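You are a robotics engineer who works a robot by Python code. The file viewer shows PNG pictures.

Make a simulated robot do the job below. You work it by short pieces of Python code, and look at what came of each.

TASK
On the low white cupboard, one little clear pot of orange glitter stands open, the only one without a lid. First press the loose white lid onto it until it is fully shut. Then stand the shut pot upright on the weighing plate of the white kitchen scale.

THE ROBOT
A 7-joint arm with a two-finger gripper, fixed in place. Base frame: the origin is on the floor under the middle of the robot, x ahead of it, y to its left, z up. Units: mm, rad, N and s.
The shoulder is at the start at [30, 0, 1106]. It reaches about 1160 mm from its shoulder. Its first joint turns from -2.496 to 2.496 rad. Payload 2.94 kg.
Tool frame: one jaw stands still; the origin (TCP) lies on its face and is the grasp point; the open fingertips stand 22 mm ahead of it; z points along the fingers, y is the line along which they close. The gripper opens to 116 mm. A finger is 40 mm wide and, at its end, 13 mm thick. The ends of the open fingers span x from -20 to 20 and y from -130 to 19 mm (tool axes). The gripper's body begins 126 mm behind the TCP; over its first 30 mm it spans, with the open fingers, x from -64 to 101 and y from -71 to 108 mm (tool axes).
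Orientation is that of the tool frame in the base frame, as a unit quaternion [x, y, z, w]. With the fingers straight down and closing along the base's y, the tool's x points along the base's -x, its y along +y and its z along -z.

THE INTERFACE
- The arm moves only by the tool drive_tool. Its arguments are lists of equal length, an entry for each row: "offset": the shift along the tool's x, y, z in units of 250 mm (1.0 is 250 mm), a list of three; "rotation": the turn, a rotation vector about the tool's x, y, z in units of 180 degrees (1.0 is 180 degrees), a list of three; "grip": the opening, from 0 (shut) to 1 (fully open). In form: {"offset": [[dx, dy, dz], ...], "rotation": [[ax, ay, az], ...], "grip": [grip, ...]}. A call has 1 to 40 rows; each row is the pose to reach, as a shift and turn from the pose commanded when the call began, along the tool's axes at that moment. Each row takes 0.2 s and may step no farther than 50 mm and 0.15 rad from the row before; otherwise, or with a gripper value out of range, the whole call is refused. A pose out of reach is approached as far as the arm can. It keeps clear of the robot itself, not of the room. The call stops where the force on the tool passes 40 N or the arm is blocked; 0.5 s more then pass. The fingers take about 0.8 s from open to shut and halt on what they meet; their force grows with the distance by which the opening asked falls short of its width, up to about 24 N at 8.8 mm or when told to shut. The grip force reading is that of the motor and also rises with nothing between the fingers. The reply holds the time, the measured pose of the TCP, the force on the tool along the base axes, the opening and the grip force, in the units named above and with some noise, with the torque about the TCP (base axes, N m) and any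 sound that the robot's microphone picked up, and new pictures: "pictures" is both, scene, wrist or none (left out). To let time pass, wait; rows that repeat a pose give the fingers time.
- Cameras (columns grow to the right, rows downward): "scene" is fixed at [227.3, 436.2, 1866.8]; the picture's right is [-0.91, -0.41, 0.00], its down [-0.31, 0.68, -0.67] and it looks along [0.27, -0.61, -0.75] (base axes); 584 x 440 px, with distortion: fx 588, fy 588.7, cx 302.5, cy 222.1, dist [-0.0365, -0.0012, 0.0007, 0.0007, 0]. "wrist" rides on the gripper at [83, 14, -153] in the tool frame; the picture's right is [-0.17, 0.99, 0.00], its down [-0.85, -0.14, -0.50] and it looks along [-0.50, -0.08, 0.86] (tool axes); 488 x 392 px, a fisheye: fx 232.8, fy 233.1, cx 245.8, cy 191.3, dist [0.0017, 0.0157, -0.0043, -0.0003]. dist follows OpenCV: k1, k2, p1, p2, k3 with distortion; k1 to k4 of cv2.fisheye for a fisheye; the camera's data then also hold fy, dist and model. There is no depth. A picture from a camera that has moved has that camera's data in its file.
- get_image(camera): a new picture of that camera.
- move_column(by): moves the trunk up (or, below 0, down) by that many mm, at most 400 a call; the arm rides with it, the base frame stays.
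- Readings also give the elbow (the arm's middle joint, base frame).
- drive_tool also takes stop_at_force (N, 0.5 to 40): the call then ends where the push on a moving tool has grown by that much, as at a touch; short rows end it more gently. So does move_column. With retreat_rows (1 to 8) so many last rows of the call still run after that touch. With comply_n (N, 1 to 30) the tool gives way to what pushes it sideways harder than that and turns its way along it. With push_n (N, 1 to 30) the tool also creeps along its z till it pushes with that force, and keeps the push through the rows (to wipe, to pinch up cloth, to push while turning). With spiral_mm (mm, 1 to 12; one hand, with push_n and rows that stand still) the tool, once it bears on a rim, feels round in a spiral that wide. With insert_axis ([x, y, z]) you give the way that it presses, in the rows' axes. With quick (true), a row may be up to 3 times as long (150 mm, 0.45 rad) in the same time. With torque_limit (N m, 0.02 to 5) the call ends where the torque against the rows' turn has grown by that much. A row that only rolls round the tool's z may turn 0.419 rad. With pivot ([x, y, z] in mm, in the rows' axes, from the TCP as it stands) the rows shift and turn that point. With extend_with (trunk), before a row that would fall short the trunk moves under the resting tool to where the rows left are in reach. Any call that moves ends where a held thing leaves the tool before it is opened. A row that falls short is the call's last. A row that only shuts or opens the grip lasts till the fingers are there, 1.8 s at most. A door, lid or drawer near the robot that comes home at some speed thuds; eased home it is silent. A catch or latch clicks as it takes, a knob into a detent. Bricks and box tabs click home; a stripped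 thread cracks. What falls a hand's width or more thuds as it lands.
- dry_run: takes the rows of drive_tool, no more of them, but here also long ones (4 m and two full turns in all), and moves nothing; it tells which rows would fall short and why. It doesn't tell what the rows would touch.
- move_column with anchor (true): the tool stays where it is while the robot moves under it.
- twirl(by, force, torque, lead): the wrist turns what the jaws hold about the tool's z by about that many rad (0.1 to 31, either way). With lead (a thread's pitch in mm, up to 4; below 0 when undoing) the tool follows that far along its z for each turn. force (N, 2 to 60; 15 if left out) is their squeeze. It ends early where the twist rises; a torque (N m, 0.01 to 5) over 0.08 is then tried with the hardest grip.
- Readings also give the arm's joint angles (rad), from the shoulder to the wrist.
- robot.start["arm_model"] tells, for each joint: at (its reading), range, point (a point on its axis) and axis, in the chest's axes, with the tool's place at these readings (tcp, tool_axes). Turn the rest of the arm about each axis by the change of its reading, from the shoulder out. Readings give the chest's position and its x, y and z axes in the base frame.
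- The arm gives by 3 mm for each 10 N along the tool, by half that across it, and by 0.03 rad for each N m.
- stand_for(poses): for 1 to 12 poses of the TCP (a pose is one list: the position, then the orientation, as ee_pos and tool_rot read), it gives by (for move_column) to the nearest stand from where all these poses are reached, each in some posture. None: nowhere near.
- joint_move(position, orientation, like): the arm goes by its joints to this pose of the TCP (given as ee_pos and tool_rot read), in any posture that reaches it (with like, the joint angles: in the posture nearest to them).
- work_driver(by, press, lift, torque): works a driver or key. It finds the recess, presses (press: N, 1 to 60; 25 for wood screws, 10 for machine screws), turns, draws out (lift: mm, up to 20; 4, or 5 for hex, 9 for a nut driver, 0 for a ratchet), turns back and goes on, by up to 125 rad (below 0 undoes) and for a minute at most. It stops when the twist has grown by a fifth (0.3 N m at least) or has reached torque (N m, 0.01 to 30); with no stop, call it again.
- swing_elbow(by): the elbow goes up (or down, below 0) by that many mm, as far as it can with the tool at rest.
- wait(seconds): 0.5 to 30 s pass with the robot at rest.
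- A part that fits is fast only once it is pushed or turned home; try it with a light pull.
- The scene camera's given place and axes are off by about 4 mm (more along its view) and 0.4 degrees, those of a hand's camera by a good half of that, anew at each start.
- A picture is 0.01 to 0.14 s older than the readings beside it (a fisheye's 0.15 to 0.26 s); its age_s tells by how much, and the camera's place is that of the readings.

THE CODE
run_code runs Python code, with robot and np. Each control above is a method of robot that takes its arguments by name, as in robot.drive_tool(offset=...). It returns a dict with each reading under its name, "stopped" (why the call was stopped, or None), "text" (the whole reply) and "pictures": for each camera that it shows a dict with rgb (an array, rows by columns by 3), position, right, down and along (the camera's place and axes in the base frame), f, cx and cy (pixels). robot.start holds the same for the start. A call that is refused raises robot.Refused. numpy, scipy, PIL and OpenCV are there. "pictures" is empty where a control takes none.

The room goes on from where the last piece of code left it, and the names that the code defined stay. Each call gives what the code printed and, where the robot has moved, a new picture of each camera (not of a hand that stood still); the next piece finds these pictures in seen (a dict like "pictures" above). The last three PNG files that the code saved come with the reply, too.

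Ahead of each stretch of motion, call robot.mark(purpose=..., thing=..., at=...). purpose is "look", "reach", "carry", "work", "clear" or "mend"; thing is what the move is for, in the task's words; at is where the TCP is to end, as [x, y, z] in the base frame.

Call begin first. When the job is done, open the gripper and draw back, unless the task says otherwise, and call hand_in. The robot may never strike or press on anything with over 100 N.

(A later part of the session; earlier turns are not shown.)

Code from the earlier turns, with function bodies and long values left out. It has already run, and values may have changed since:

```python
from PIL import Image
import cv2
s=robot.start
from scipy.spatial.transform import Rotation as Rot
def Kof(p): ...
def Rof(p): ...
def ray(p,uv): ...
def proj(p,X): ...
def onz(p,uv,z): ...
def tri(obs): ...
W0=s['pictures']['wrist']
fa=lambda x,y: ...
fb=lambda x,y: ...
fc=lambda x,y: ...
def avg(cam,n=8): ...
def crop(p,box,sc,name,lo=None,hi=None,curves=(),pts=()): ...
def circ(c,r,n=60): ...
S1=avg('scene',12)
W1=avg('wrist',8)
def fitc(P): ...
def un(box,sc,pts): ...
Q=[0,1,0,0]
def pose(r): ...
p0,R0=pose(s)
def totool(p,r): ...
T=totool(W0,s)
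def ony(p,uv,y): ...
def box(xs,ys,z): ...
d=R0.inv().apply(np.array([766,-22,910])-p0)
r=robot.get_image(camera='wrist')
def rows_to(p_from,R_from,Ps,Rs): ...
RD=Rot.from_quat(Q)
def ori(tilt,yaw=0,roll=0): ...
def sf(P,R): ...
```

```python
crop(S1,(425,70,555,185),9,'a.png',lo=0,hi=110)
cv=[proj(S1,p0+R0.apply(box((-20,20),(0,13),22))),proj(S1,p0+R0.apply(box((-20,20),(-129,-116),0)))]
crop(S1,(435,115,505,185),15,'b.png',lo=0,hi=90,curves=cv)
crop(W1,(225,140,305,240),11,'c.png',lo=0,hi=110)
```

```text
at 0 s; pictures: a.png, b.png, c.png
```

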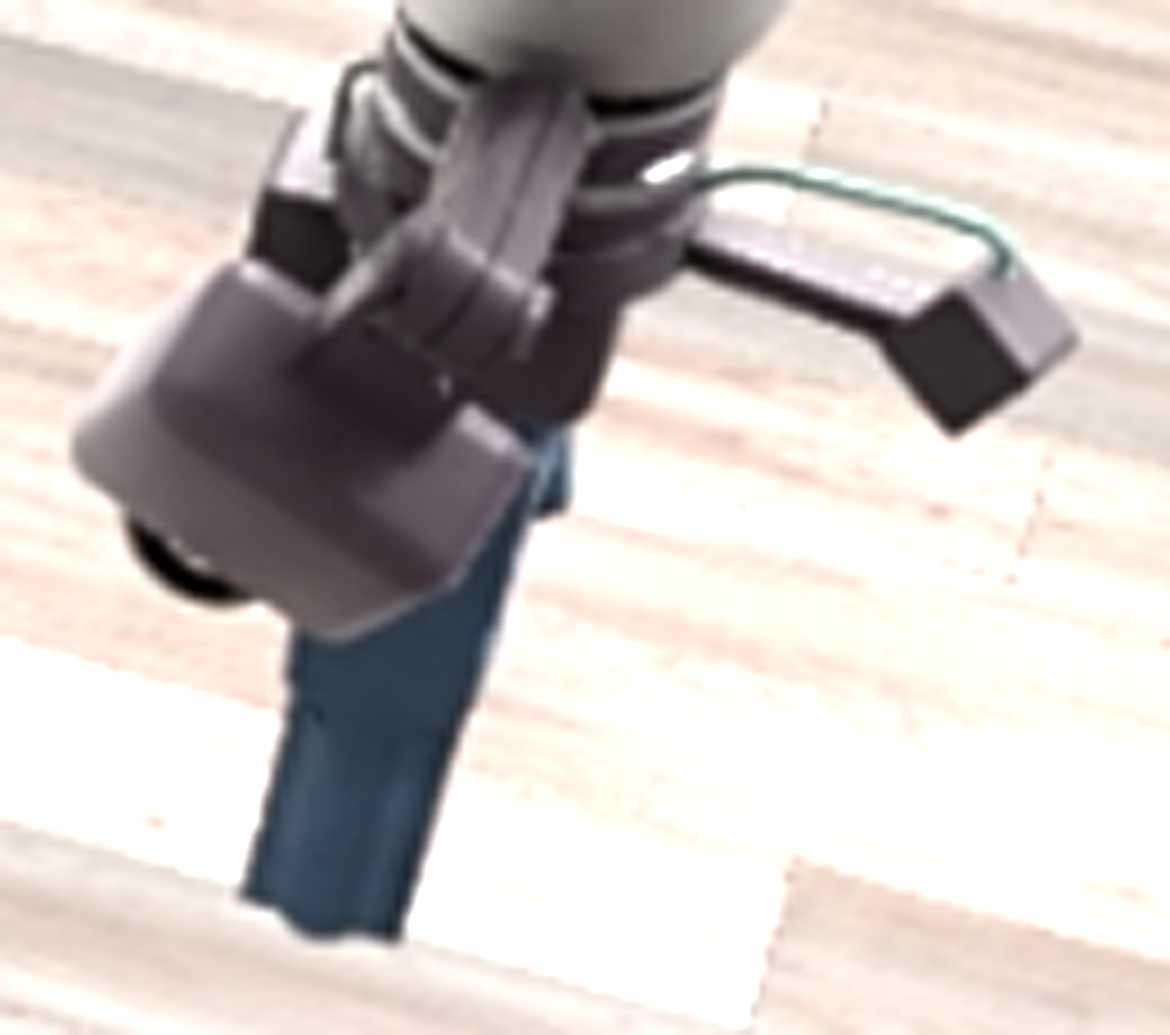

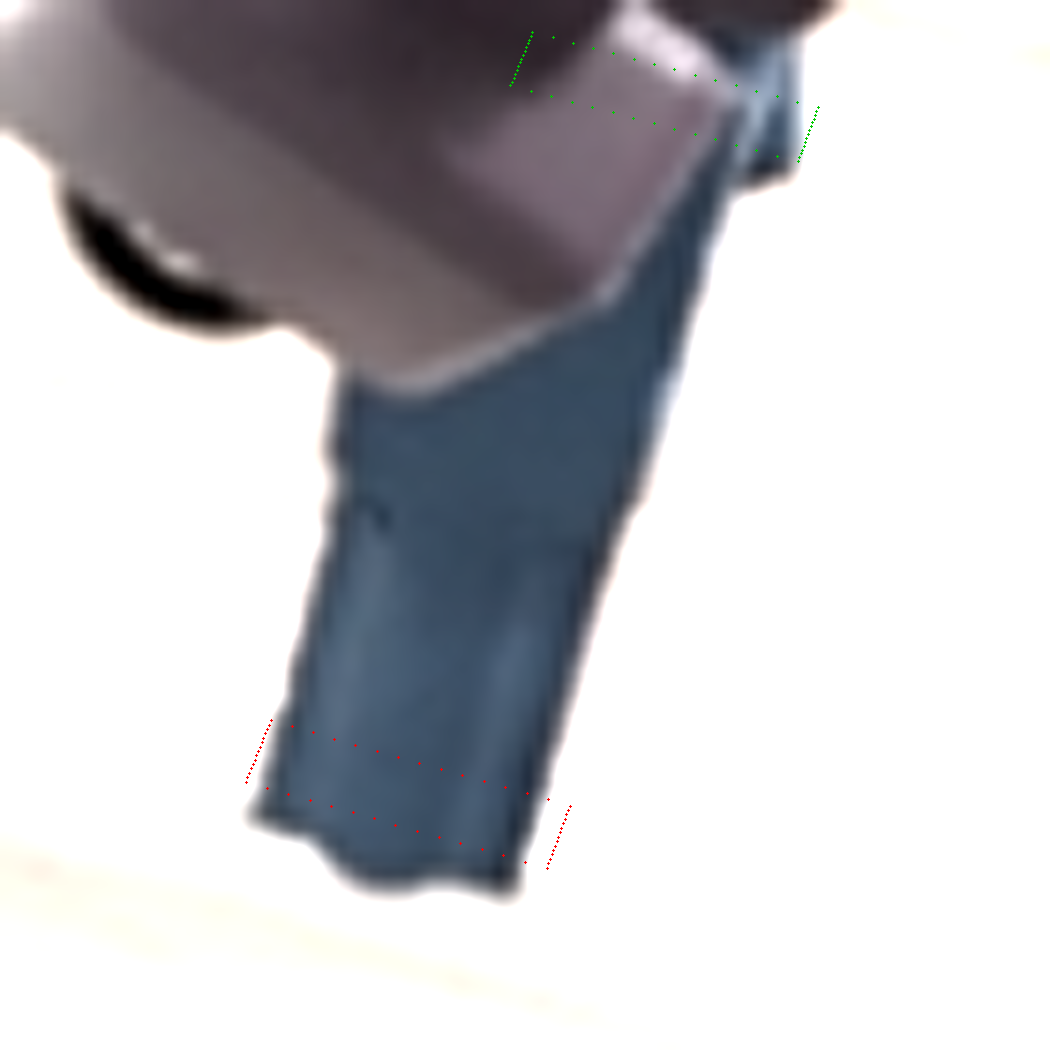

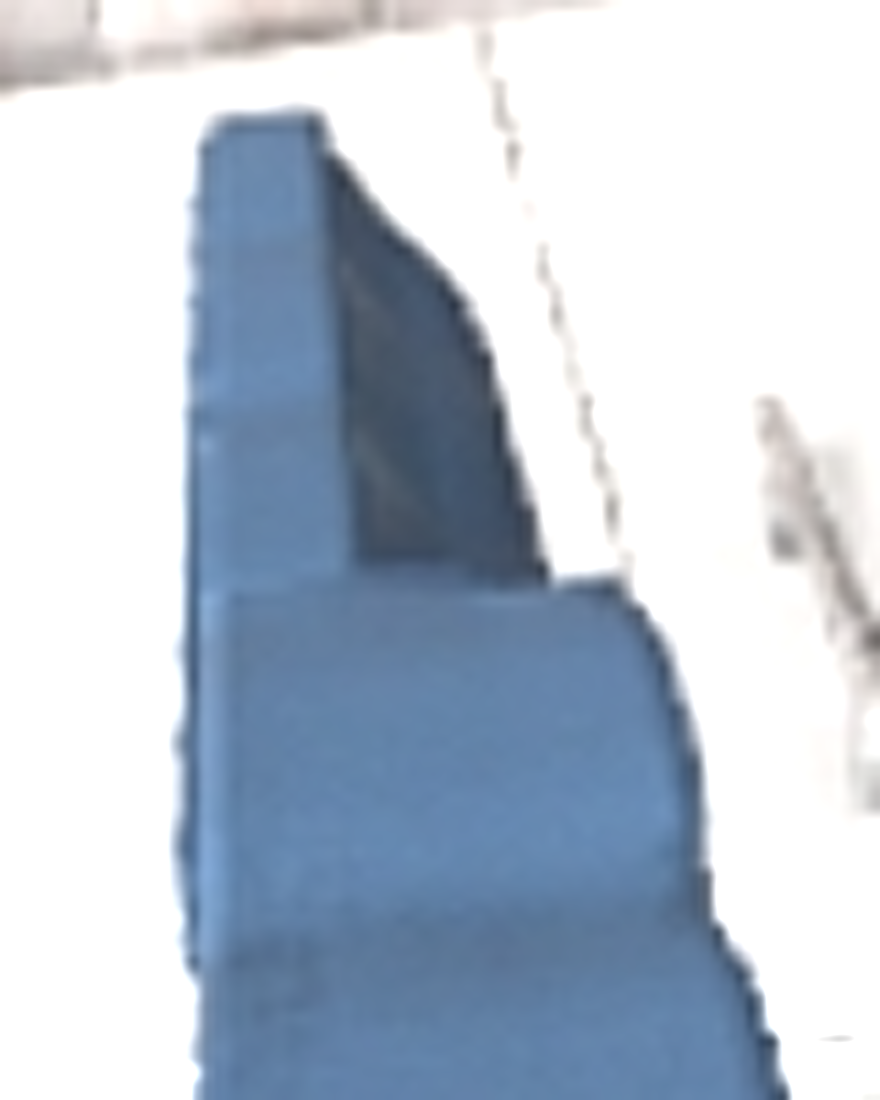

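```python
from scipy.spatial.transform import Slerp
from scipy.interpolate import CubicSpline
cmdP,cmdR,cmdG=p0.copy(),R0,1.0
log=[]
def plan(P,R=None,g=None,via=(),n=None,speed=38,hold=0):
    R=cmdR if R is None else R; g=cmdG if g is None else g
    pts=np.array([cmdP]+list(via)+[P],float)
    L=np.r_[0,np.cumsum(np.linalg.norm(np.diff(pts,axis=0),axis=1))]
    ang=(cmdR.inv()*R).magnitude()
    if n is None: n=int(max(3,np.ceil(1.5*L[-1]/speed),np.ceil(1.5*ang/.12)))
    t=np.arange(1,n+1)/n;u=3*t**2-2*t**3
    u=np.r_[u,np.ones(hold)]
    Ps=CubicSpline(L/L[-1],pts,bc_type='natural')(u) if L[-1]>1e-6 else np.repeat(pts[:1],len(u),0)
    Rs=Slerp([0,1],Rot.concatenate([cmdR,R]))(np.clip(u,0,1))
    o,ro=rows_to(cmdP,cmdR,Ps,Rs)
    return dict(offset=o,rotation=ro,grip=[float(np.clip(cmdG+(g-cmdG)*x,0,1)) for x in u]),R,g,Ps
def move(P,R=None,g=None,via=(),n=None,speed=38,hold=0,**kw):
    global cmdP,cmdR,cmdG,last
    a,R,g,Ps=plan(P,R,g,via,n,speed,hold)
    r=robot.drive_tool(**a,**kw);last=r;log.append(r)
    print(r['text'])
    if r['stopped']: cmdP,cmdR=pose(r)
    else: cmdP,cmdR=np.array(P,float),R
    cmdG=g
    return r
RL=ori(.08)
a,_,_,Ps=plan([660,-125,905],RL,.48,speed=45)
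d=robot.dry_run(**a)['text'];print(d)
if 'every row' in d:
    robot.mark(purpose='reach',thing='loose white lid',at=[764,-30,805])
    r1=move([660,-125,905],RL,.48,speed=45)
    W2=avg('wrist',8);S2=avg('scene',4)
    crop(W2,(120,80,400,300),4,'a.png')
```

```text
every row is in reach
time: 4.9
ee_pos: [661.8, -125.3, 906.6]
tool_rot: [0.002, 0.999, -0.001, 0.042]
wrist_force: [-0.1, 0.0, 0.7]
wrist_torque: [0.02, 0.0, 0.01]
grip_width: 56.4
grasp_force: 0.1
joint angles: [0.227, 0.374, -0.021, 0.279, 0.042, 0.272, -0.215]
elbow: [474.2, -89.0, 1372.7]
joints allow a turn about the tool's z of: [3.142, -2.793]
trunk travel left (down, up): [-284.0, 206.0]
chest position: [2.7, 0.1, 1189.7]
chest axes: [[1.0, 0.0, -0.0022], [0.0, 1.0, 0.0005], [0.0022, -0.0005, 1.0]]
at 5 s; pictures: scene, wrist, a.png
```

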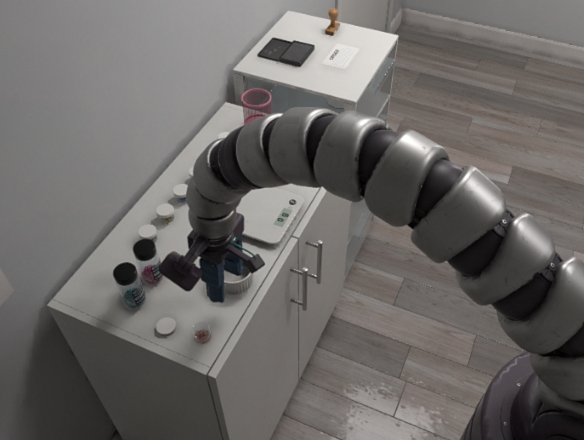

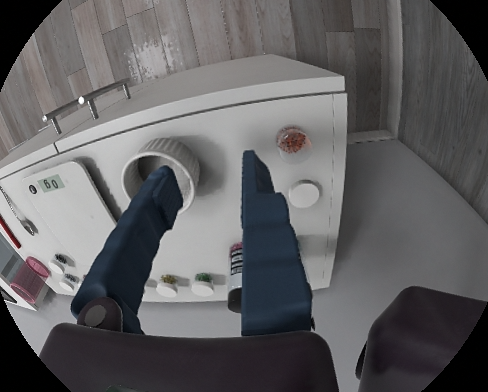

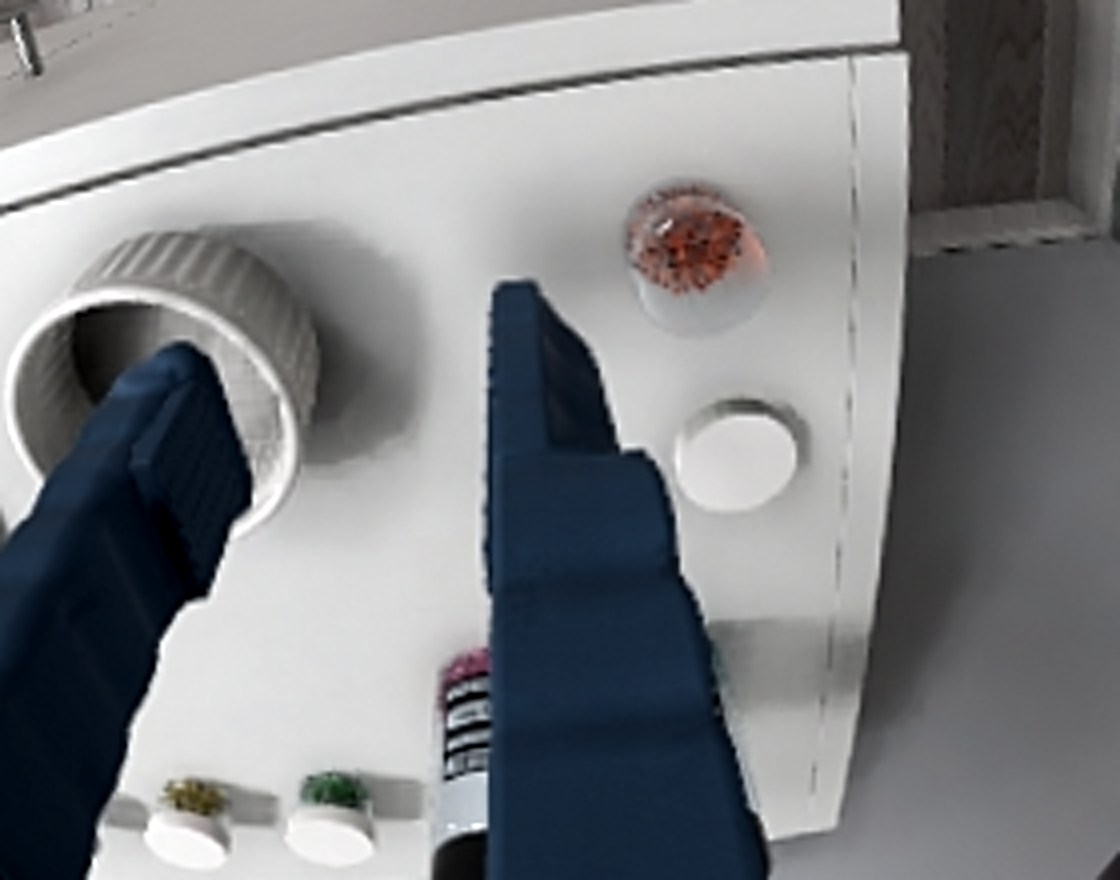

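```python
Tc=dict(W2);Tc['position']=np.array([83.3,14.3,-153.3])
T2=totool(W2,r1);print(T2['position'],np.round(Rof(T2).T,4).tolist())
for k in('right','down','along'):Tc[k]=(T2[k]+T[k])/2
Ta=dict(Tc);Ta['rgb']=W1['rgb']
crop(Ta,(55,175,155,340),6,'a.png',lo=0,hi=90)
crop(Tc,(65,155,195,340),6,'b.png',lo=0,hi=90)
P1,R1=pose(r1)
cv=[proj(S2,P1+R1.apply(box((-20,20),(0,13),22))),proj(S2,P1+R1.apply(box((-20,20),(-69,-56),22)))]
crop(S2,(180,225,270,315),12,'c.png',lo=0,hi=110,curves=cv)
```

```text
[  83.2   15.  -153.8] [[-0.1657, 0.9862, -0.0004], [-0.8517, -0.1433, -0.5041], [-0.4972, -0.0832, 0.8636]]
at 5 s; pictures: a.png, b.png, c.png
```

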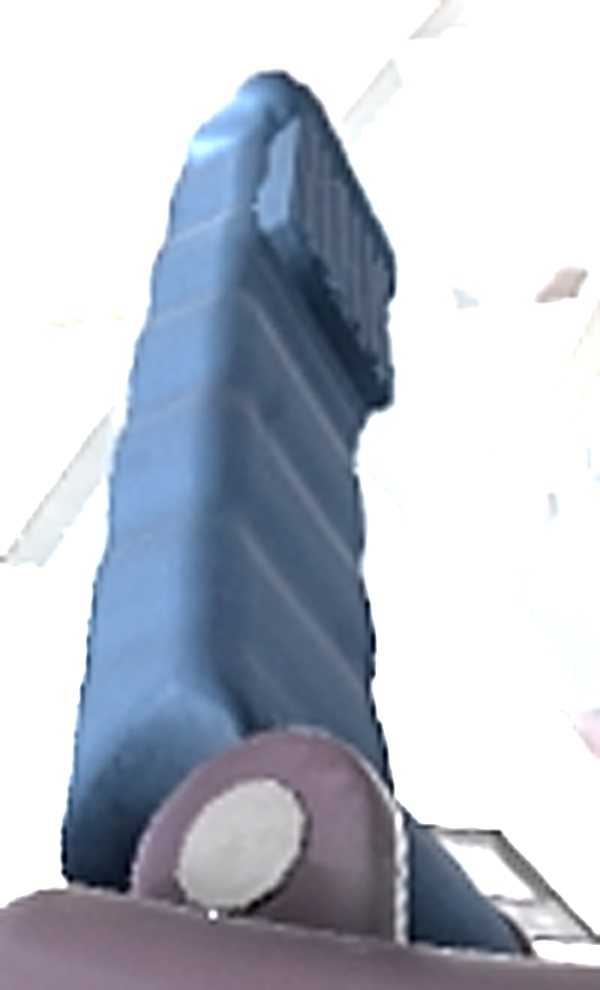

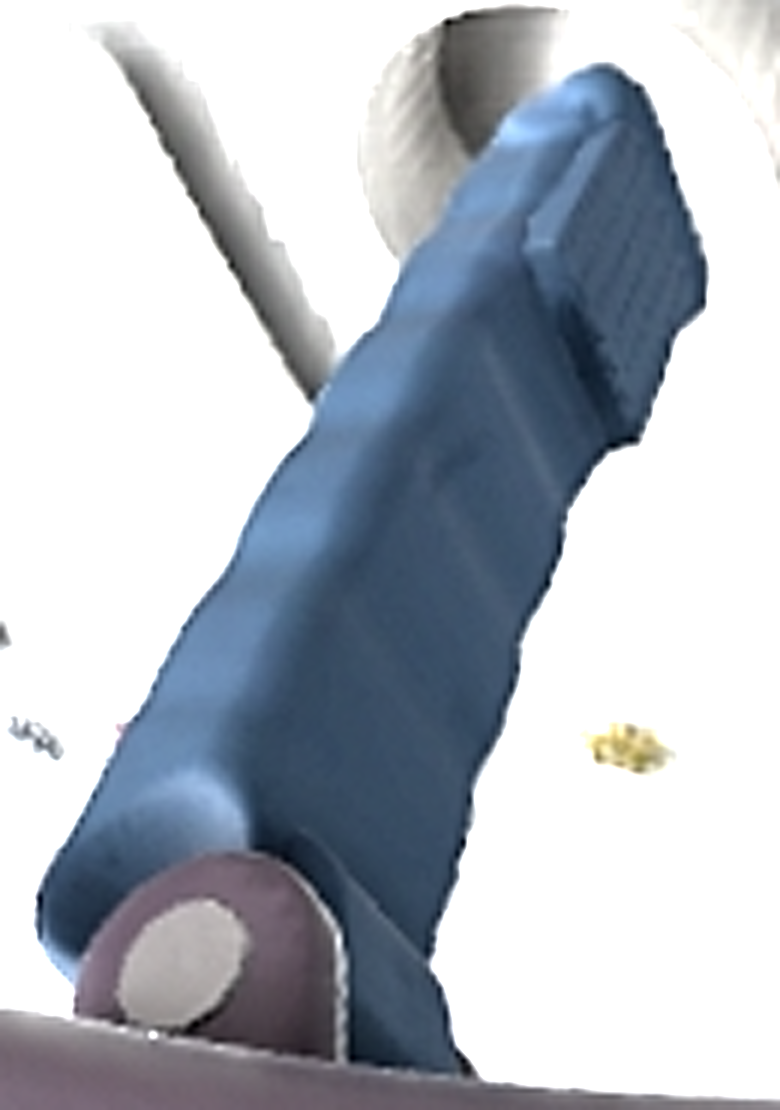

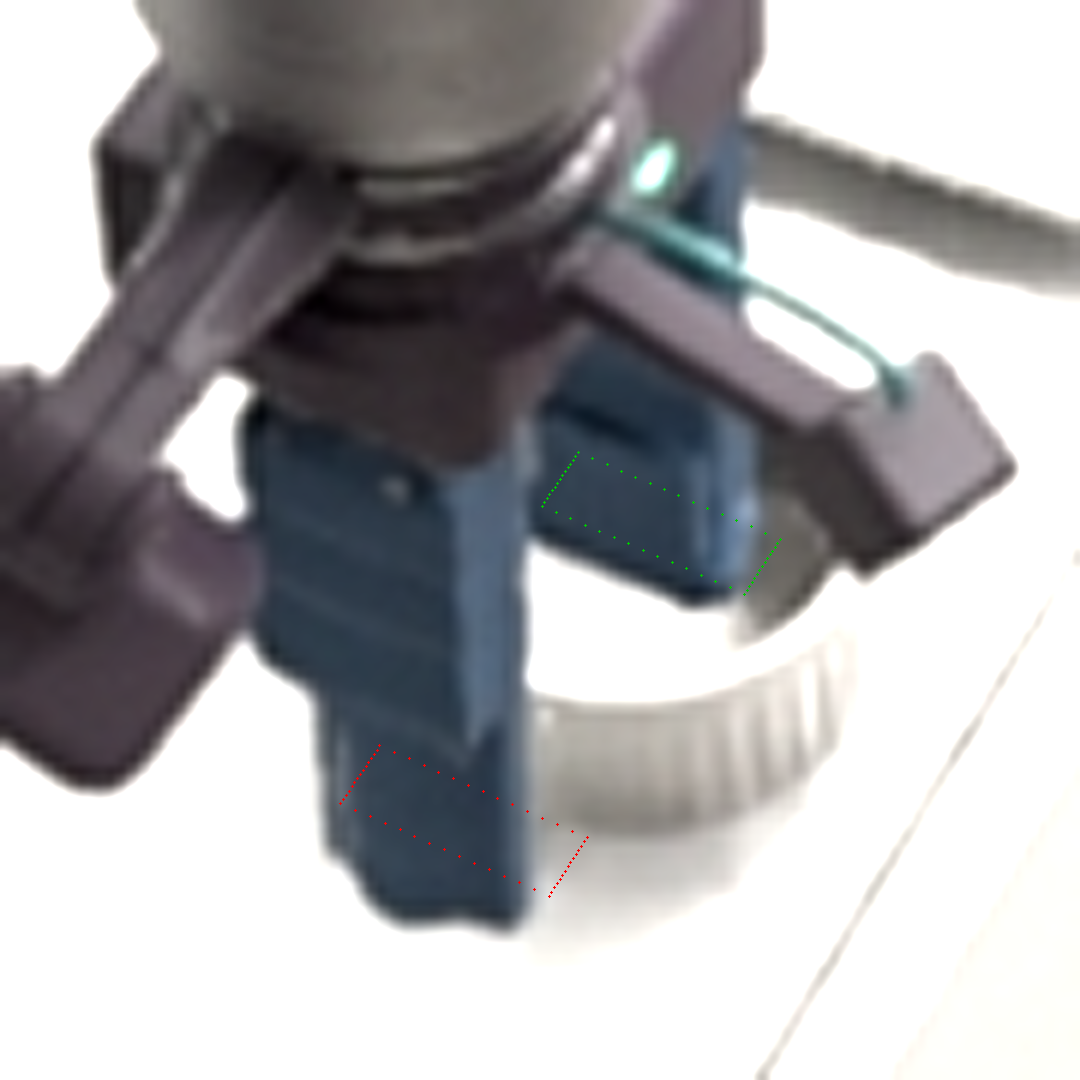

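```python
def onx(p,uv,x):
    d=ray(p,uv);o=p['position'];return o+d*(x-o[0])/d[0]
A=un((55,175),6,[(300,120),(288,222),(395,258),(393,403),(272,72),(197,150)])
B=un((65,155),6,[(620,122),(552,247),(707,268),(640,440),(603,65),(508,135)])
for w in (15,17,19):
    xs=[w,w,-w,-w,18,20]
    a=np.array([onx(Tc,u,x) for u,x in zip(A,xs)]);b_=np.array([onx(Tc,u,x) for u,x in zip(B,xs)])
    print(w);print(np.c_[a,b_])
for x in (20,24,28,32): print('hinge',onx(Tc,un((65,155),6,(183,965)),x))
for uv in [(205,125),(320,112),(200,400),(200,595),(355,570),(620,585)]:
    print('fixed',onx(Tc,un((225,140),11,uv),20),onx(Tc,un((225,140),11,uv),17))
# side-view rectification
def side(p,x,name):
    ys=np.arange(-140,40,.17);zs=np.arange(-130,40,.17)
    Y,Z=np.meshgrid(ys,zs);uv=proj(p,np.c_[np.full(Y.size,x),Y.ravel(),Z.ravel()]).astype(np.float32)
    im=cv2.remap(np.array(p['rgb'],np.float32),uv[:,0].reshape(Y.shape),uv[:,1].reshape(Y.shape),cv2.INTER_CUBIC)
    im=np.clip(im*2.5,0,255).astype(np.uint8)
    for y in range(-140,40,20): im[:,int((y+140)/.17)]=(255,0,0)
    for z in range(-120,40,20): im[int((z+130)/.17),:]=(255,0,0)
    Image.fromarray(im).save(name)
side(Ta,18,'a.png');side(Tc,18,'b.png')
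```

```text
15
[[  15.  -118.5   -5.6   15.   -61.4   10. ]
 [  15.  -102.7  -33.7   15.   -59.8  -22.9]
 [ -15.  -121.     2.8  -15.   -60.4   19.9]
 [ -15.  -103.   -32.7  -15.   -59.8  -21.2]
 [  18.  -130.7    6.8   18.   -68.    25.1]
 [  20.  -126.3  -19.6   20.   -73.3    0.7]]
17
[[  17.  -114.7   -9.9   17.   -59.2    5.2]
 [  17.   -99.3  -37.2   17.   -57.6  -26.7]
 [ -17.  -123.7    6.   -17.   -61.9   23.4]
 [ -17.  -105.4  -30.2  -17.   -61.3  -18.5]
 [  18.  -130.7    6.8   18.   -68.    25.1]
 [  20.  -126.3  -19.6   20.   -73.3    0.7]]
19
[[  19.  -110.8  -14.2   19.   -56.9    0.4]
 [  19.   -95.9  -40.7   19.   -55.5  -30.5]
 [ -19.  -126.5    9.1  -19.   -63.5   26.9]
 [ -19.  -107.8  -27.8  -19.   -62.8  -15.8]
 [  18.  -130.7    6.8   18.   -68.    25.1]
 [  20.  -126.3  -19.6   20.   -73.3    0.7]]
hinge [  20.   -53.8 -119.2]
hinge [  24.   -49.5 -121.4]
hinge [  28.   -45.2 -123.5]
hinge [  32.   -40.9 -125.7]
fixed [20.   1.4 20.8] [17.   0.8 29.1]
fixed [20.   9.8 19.8] [17.   9.6 28. ]
fixed [ 20.    1.6 -23.8] [ 17.    1.  -17.7]
fixed [ 20.    1.9 -45.3] [ 17.    1.3 -40.2]
fixed [ 20.    9.6 -45.1] [ 17.    9.3 -40. ]
fixed [ 20.  22. -50.] [ 17.   22.4 -45.1]
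at 5 s; pictures: a.png, b.png
```

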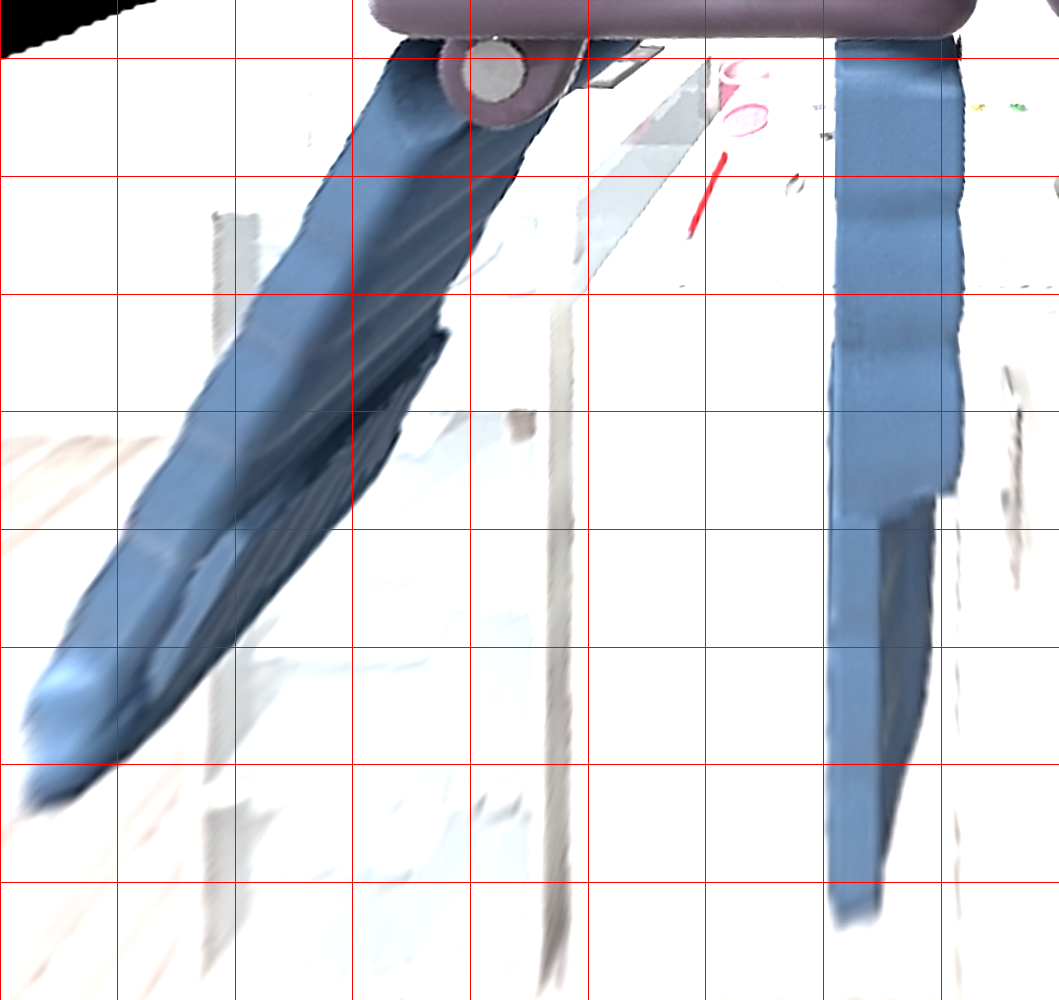

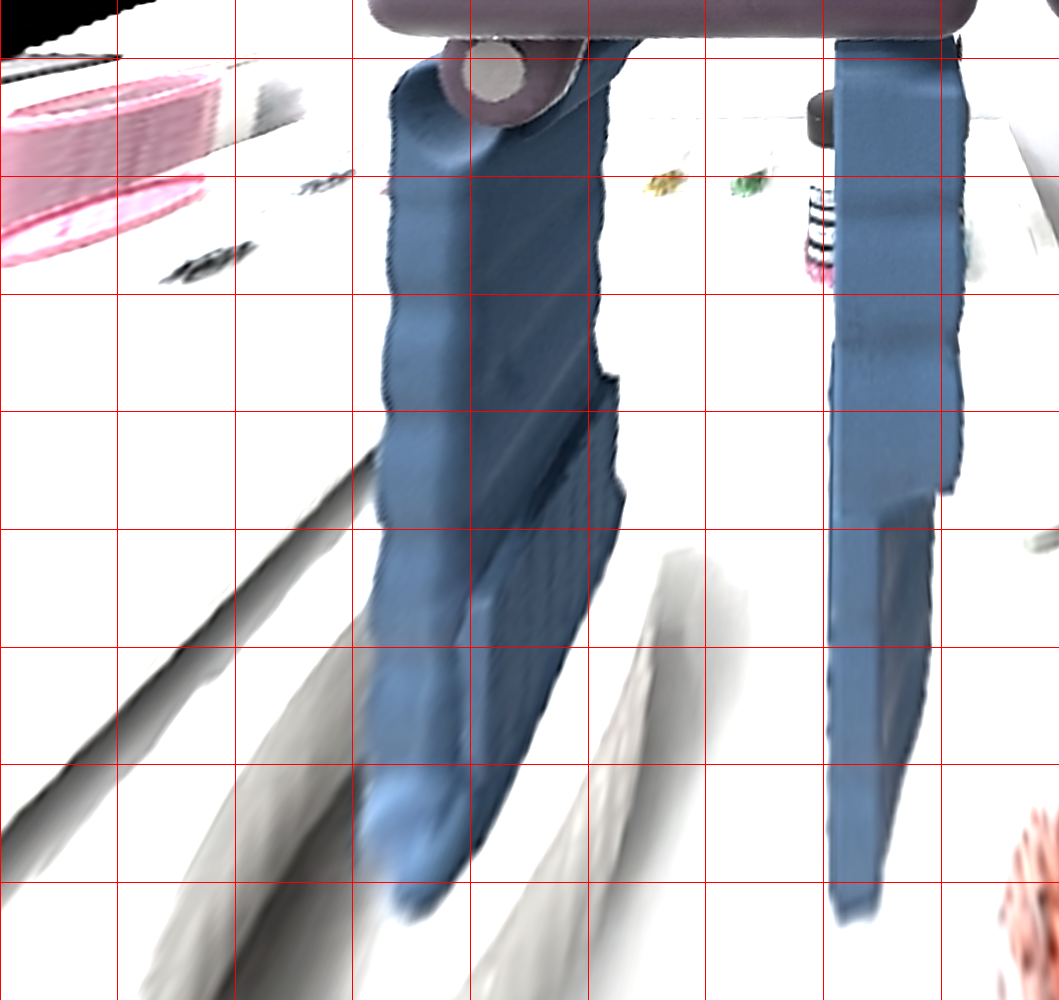

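```python
W2=avg('wrist',20)
crop(W2,(140,158,195,238),13,'a.png',lo=10,hi=70)
crop(W2,(280,170,330,218),21,'b.png')
crop(W2,(268,118,322,170),20,'c.png')
```

```text
at 5 s; pictures: a.png, b.png, c.png
```

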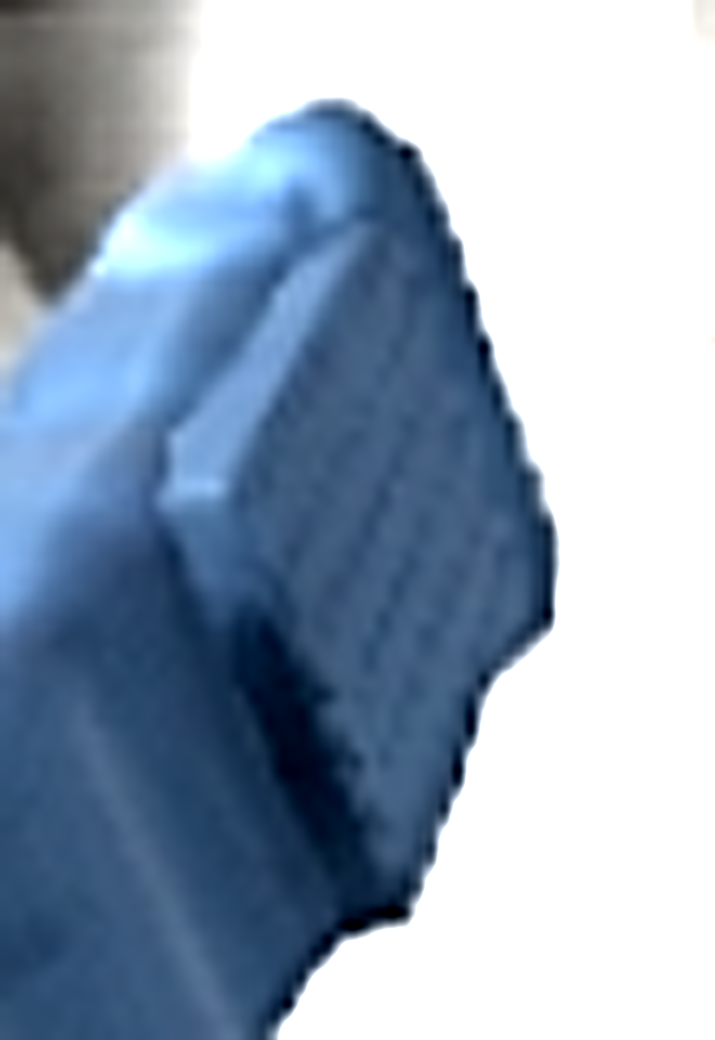

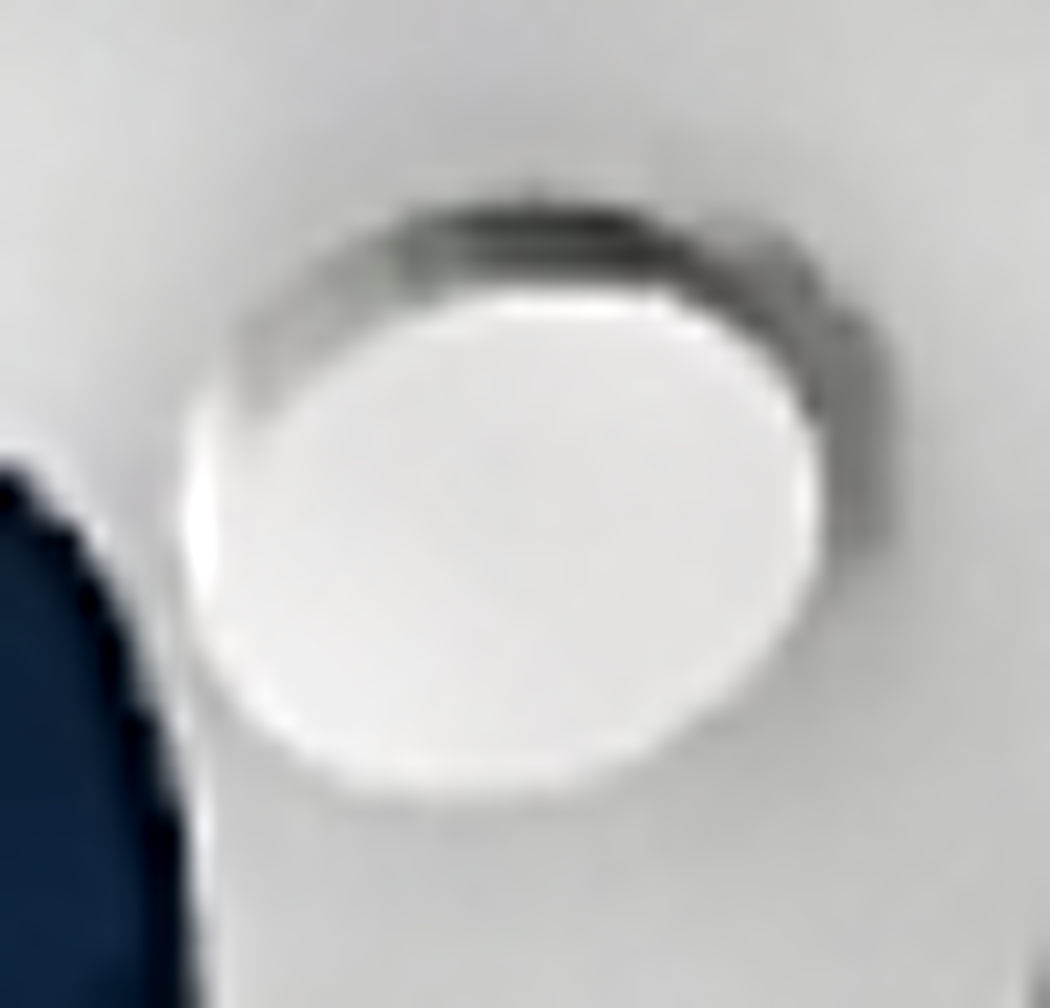

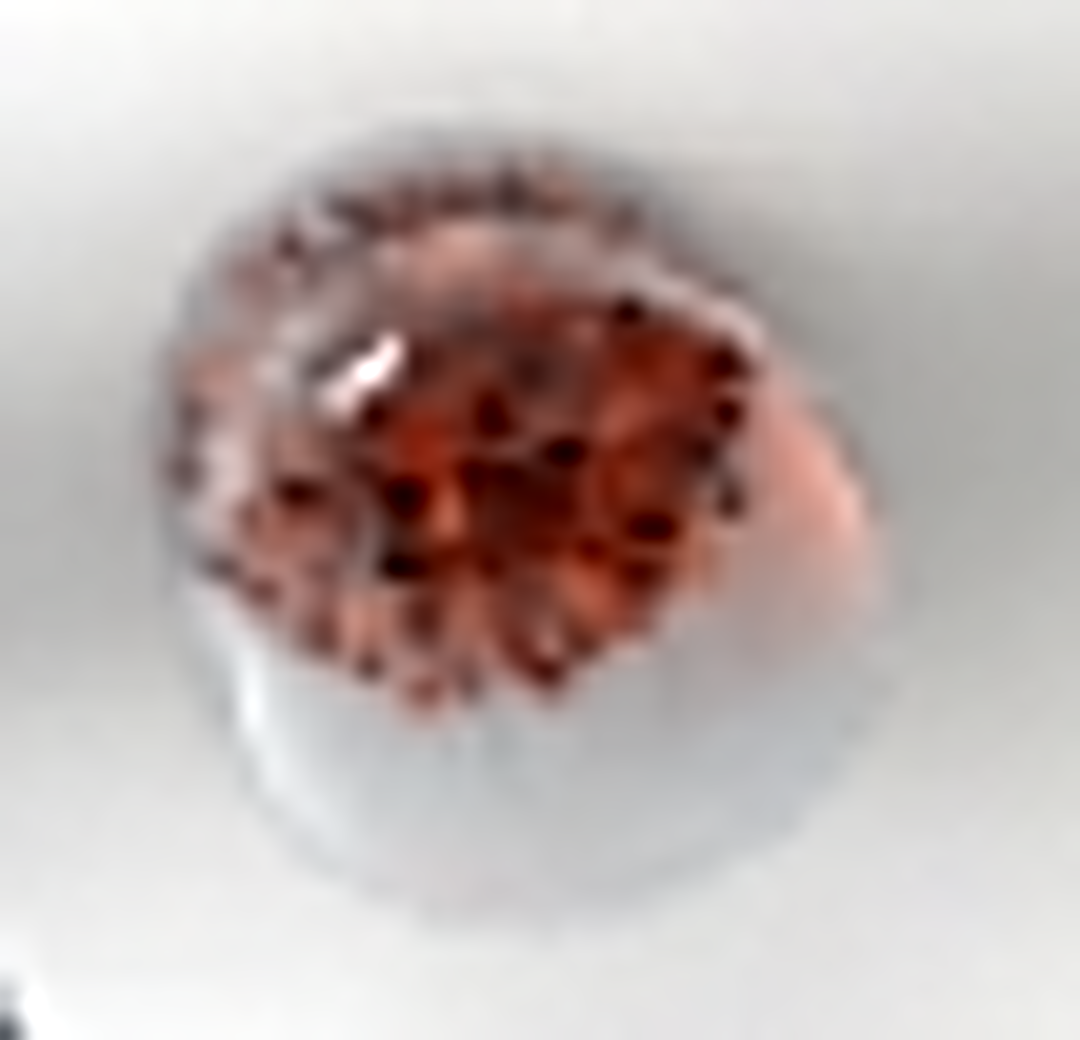

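```python
lt2=un((280,170),21,[(560,283),(680,295),(780,370),(824,490),(795,610),(700,718),(590,780),(470,800),(340,780),(245,715),(300,385),(420,310)])
lb2=un((280,170),21,[(520,203),(420,215),(320,265),(240,335),(620,210),(182,520)])
for z in (785,790,795):
    print(z,fitc(onz(W2,lt2,z)))
for z in (778,780,782): print('bottom',z,fitc(onz(W2,lb2,z)))
c,r_,_=fitc(onz(W2,lt2,790));uvc=proj(W2,[*c,790])
print(tri([(W2,uvc),(W1,un((380,215),22,(345,742)))]))
print(tri([(W2,uvc),(S1,proj(S1,[766.6,-53.3,791]))]))
print('corner',tri([(W2,un((120,80),4,(908,52))),(W1,fc(973,220))]))
pt2=un((268,118),20,[(215,700),(290,850),(400,915),(520,930),(650,905),(780,830),(860,730),(895,600),(860,450),(760,325)])
pb2=un((268,118),20,[(160,400),(200,270),(320,170),(450,135),(580,150),(680,205)])
for z in (805,810,815):print('rim',z,fitc(onz(W2,pt2,z)))
for z in (778,782,786):print('base',z,fitc(onz(W2,pb2,z)))
```

```text
785 (array([774.7, -55.6]), np.float64(22.40405762701384), np.float64(0.2143699769424176))
790 (array([770.8, -56.6]), np.float64(21.985759314323488), np.float64(0.21036755018845518))
795 (array([766.9, -57.6]), np.float64(21.567461001659186), np.float64(0.20636512343451735))
bottom 778 (array([772.3, -56.1]), np.float64(22.11733681606602), np.float64(0.14041171736941874))
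bottom 780 (array([770.8, -56.5]), np.float64(21.95636638801145), np.float64(0.13938979802905918))
bottom 782 (array([769.3, -56.9]), np.float64(21.795395959930094), np.float64(0.13836787868866726))
(array([764.8, -57. , 795.1]), [array([ 0.5, -1.2]), array([-0.2,  0.5])])
(array([770.1, -55.8, 787.9]), [array([ 0.2, -1.3]), array([-0.5, -0.7])])
corner (array([630.1,   4.9, 786.5]), [array([-0.1,  0.1]), array([ 0., -0.])])
rim 805 (array([687.1, -68.1]), np.float64(21.225400018423105), np.float64(0.2783646297831899))
rim 810 (array([684.7, -68.9]), np.float64(20.79712318191418), np.float64(0.27274791005396626))
rim 815 (array([682.2, -69.8]), np.float64(20.368846345376852), np.float64(0.2671311903247124))
base 778 (array([685.8, -68.5]), np.float64(19.924745560509454), np.float64(0.22384926956975354))
base 782 (array([684.1, -69.1]), np.float64(19.634720152054136), np.float64(0.22059091047844195))
base 786 (array([682.3, -69.7]), np.float64(19.34469474360008), np.float64(0.2173325513871905))
at 5 s; pictures: none, as the robot has not moved
```

```python
for t in (.06,.07,.08,.09):
    o,ro=rows_to(cmdP,cmdR,[[767,-29,845],[770,-33,801]],[ori(t)]*2)
    print(t,robot.dry_run(offset=o,rotation=ro,grip=[.48]*2)['text'])
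a,_,_,Ps=plan([767,-29,838],RL,via=[[738,-52,878]]);print(Ps)
if 'every row' in robot.dry_run(**a)['text']:
    r2=move([767,-29,838],RL,via=[[738,-52,878]],n=9)
    W3=avg('wrist',16);S3=avg('scene',6)
    crop(W3,(150,40,310,220),6,'a.png')
    crop(S3,(130,270,230,360),10,'b.png')
```

```text
0.06 every row is in reach
0.07 every row is in reach
0.08 every row is in reach
0.09 every row is in reach
[[ 667.  -118.2  904.2]
 [ 684.9 -101.   901.9]
 [ 708.4  -78.6  896.1]
 [ 731.7  -57.4  883.4]
 [ 750.2  -41.9  863.7]
 [ 762.4  -32.5  845.4]
 [ 767.   -29.   838. ]]
time: 7.3
ee_pos: [766.5, -27.1, 840.3]
tool_rot: [0.002, 0.999, -0.002, 0.041]
wrist_force: [0.5, 0.1, -0.1]
wrist_torque: [-0.03, -0.02, 0.0]
grip_width: 56.4
grasp_force: 0.0
joint angles: [0.204, 0.545, -0.115, 0.042, -0.021, 0.419, 0.033]
elbow: [527.7, -32.6, 1234.2]
joints allow a turn about the tool's z of: [3.142, -2.967]
trunk travel left (down, up): [-284.0, 206.0]
chest position: [3.6, -0.0, 1188.7]
chest axes: [[1.0, -0.0001, -0.0026], [0.0001, 1.0, 0.0002], [0.0026, -0.0002, 1.0]]
at 7 s; pictures: scene, wrist, a.png, b.png
```

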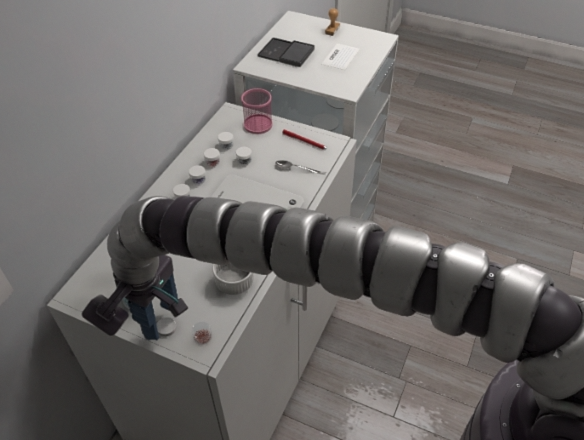

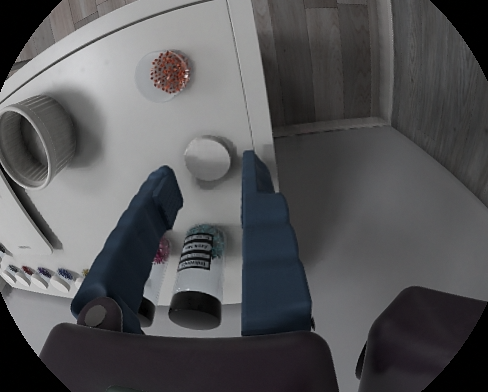

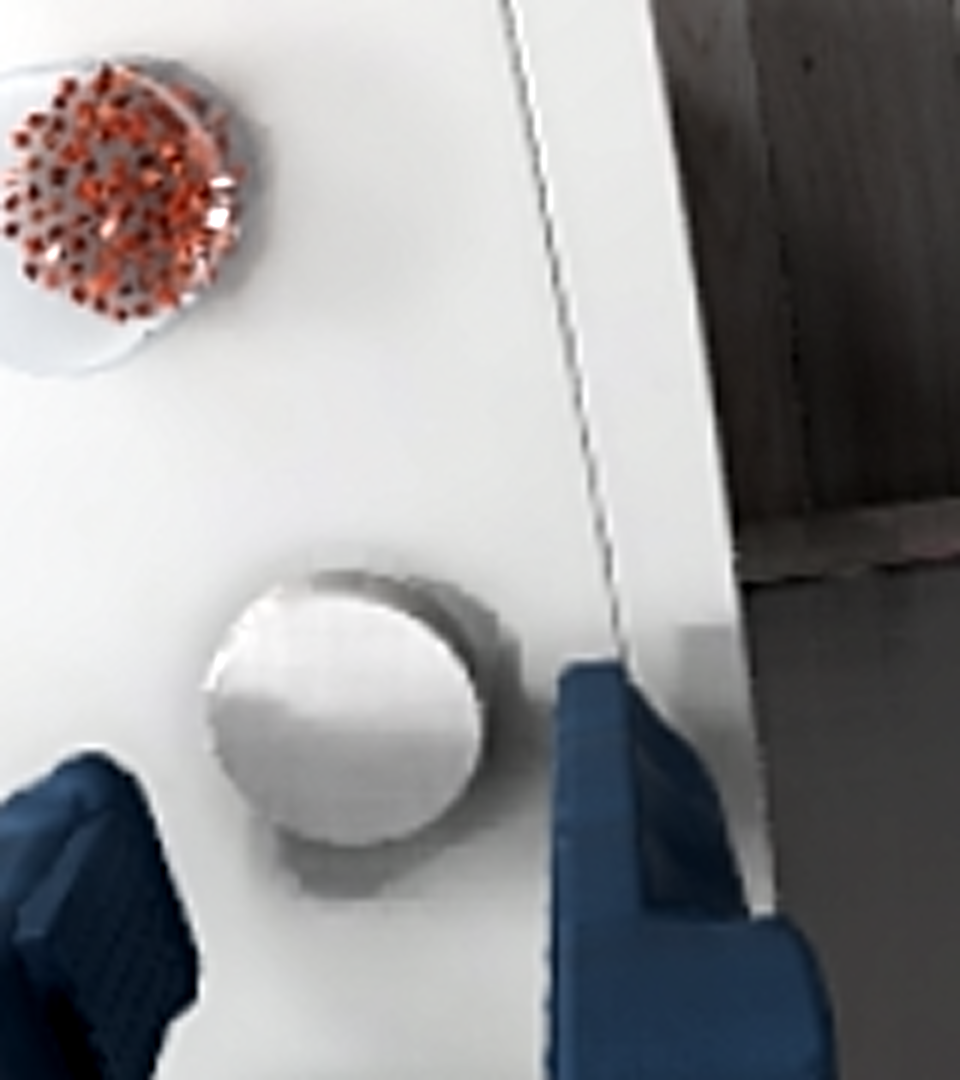

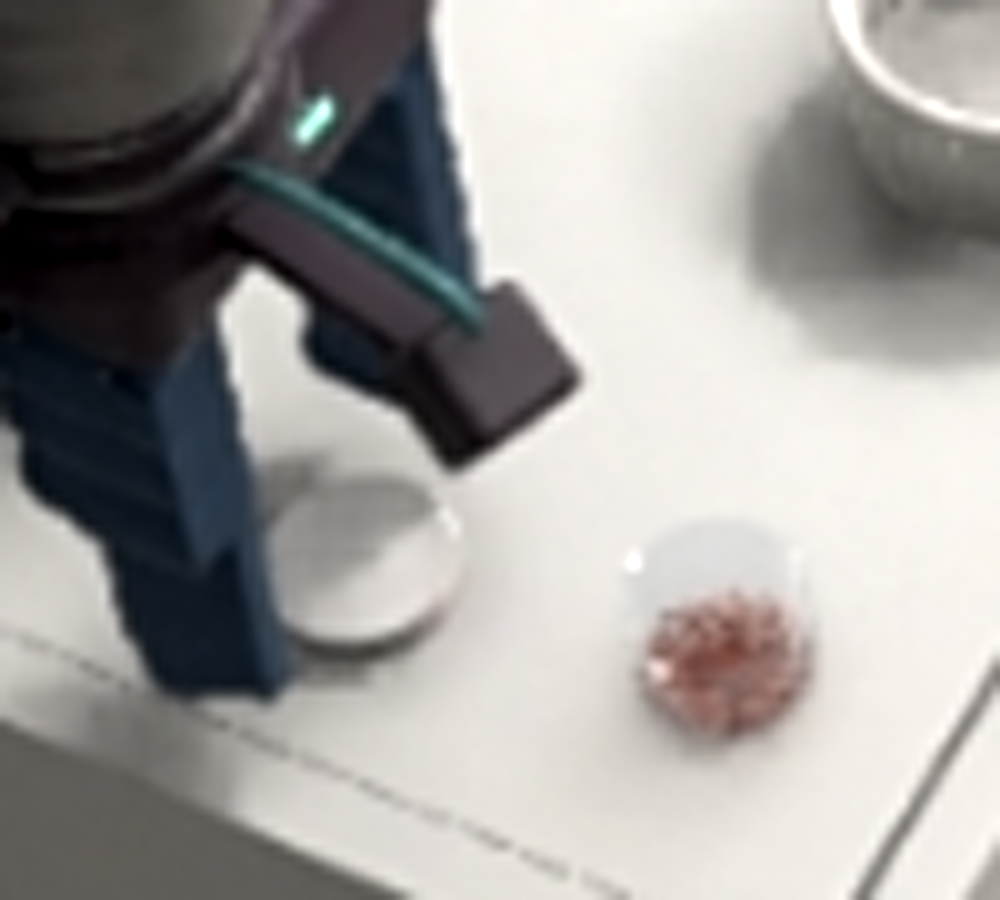

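```python
crop(W3,(175,125,243,192),15,'a.png')
crop(W3,(126,38,202,112),14,'b.png',lo=95,hi=175)
print(W3['position'],totool(W3,r2)['position'])
ps=[robot.get_image(camera='wrist')['pictures']['wrist']['position'] for _ in range(4)];print(ps)
```

```text
[670.2 -12.2 985.2] [  84.2   13.9 -152.4]
[array([670.2, -12.2, 985.2]), array([670.2, -12.2, 985.2]), array([670.2, -12.2, 985.2]), array([670.2, -12.2, 985.2])]
at 7 s; pictures: a.png, b.png
```

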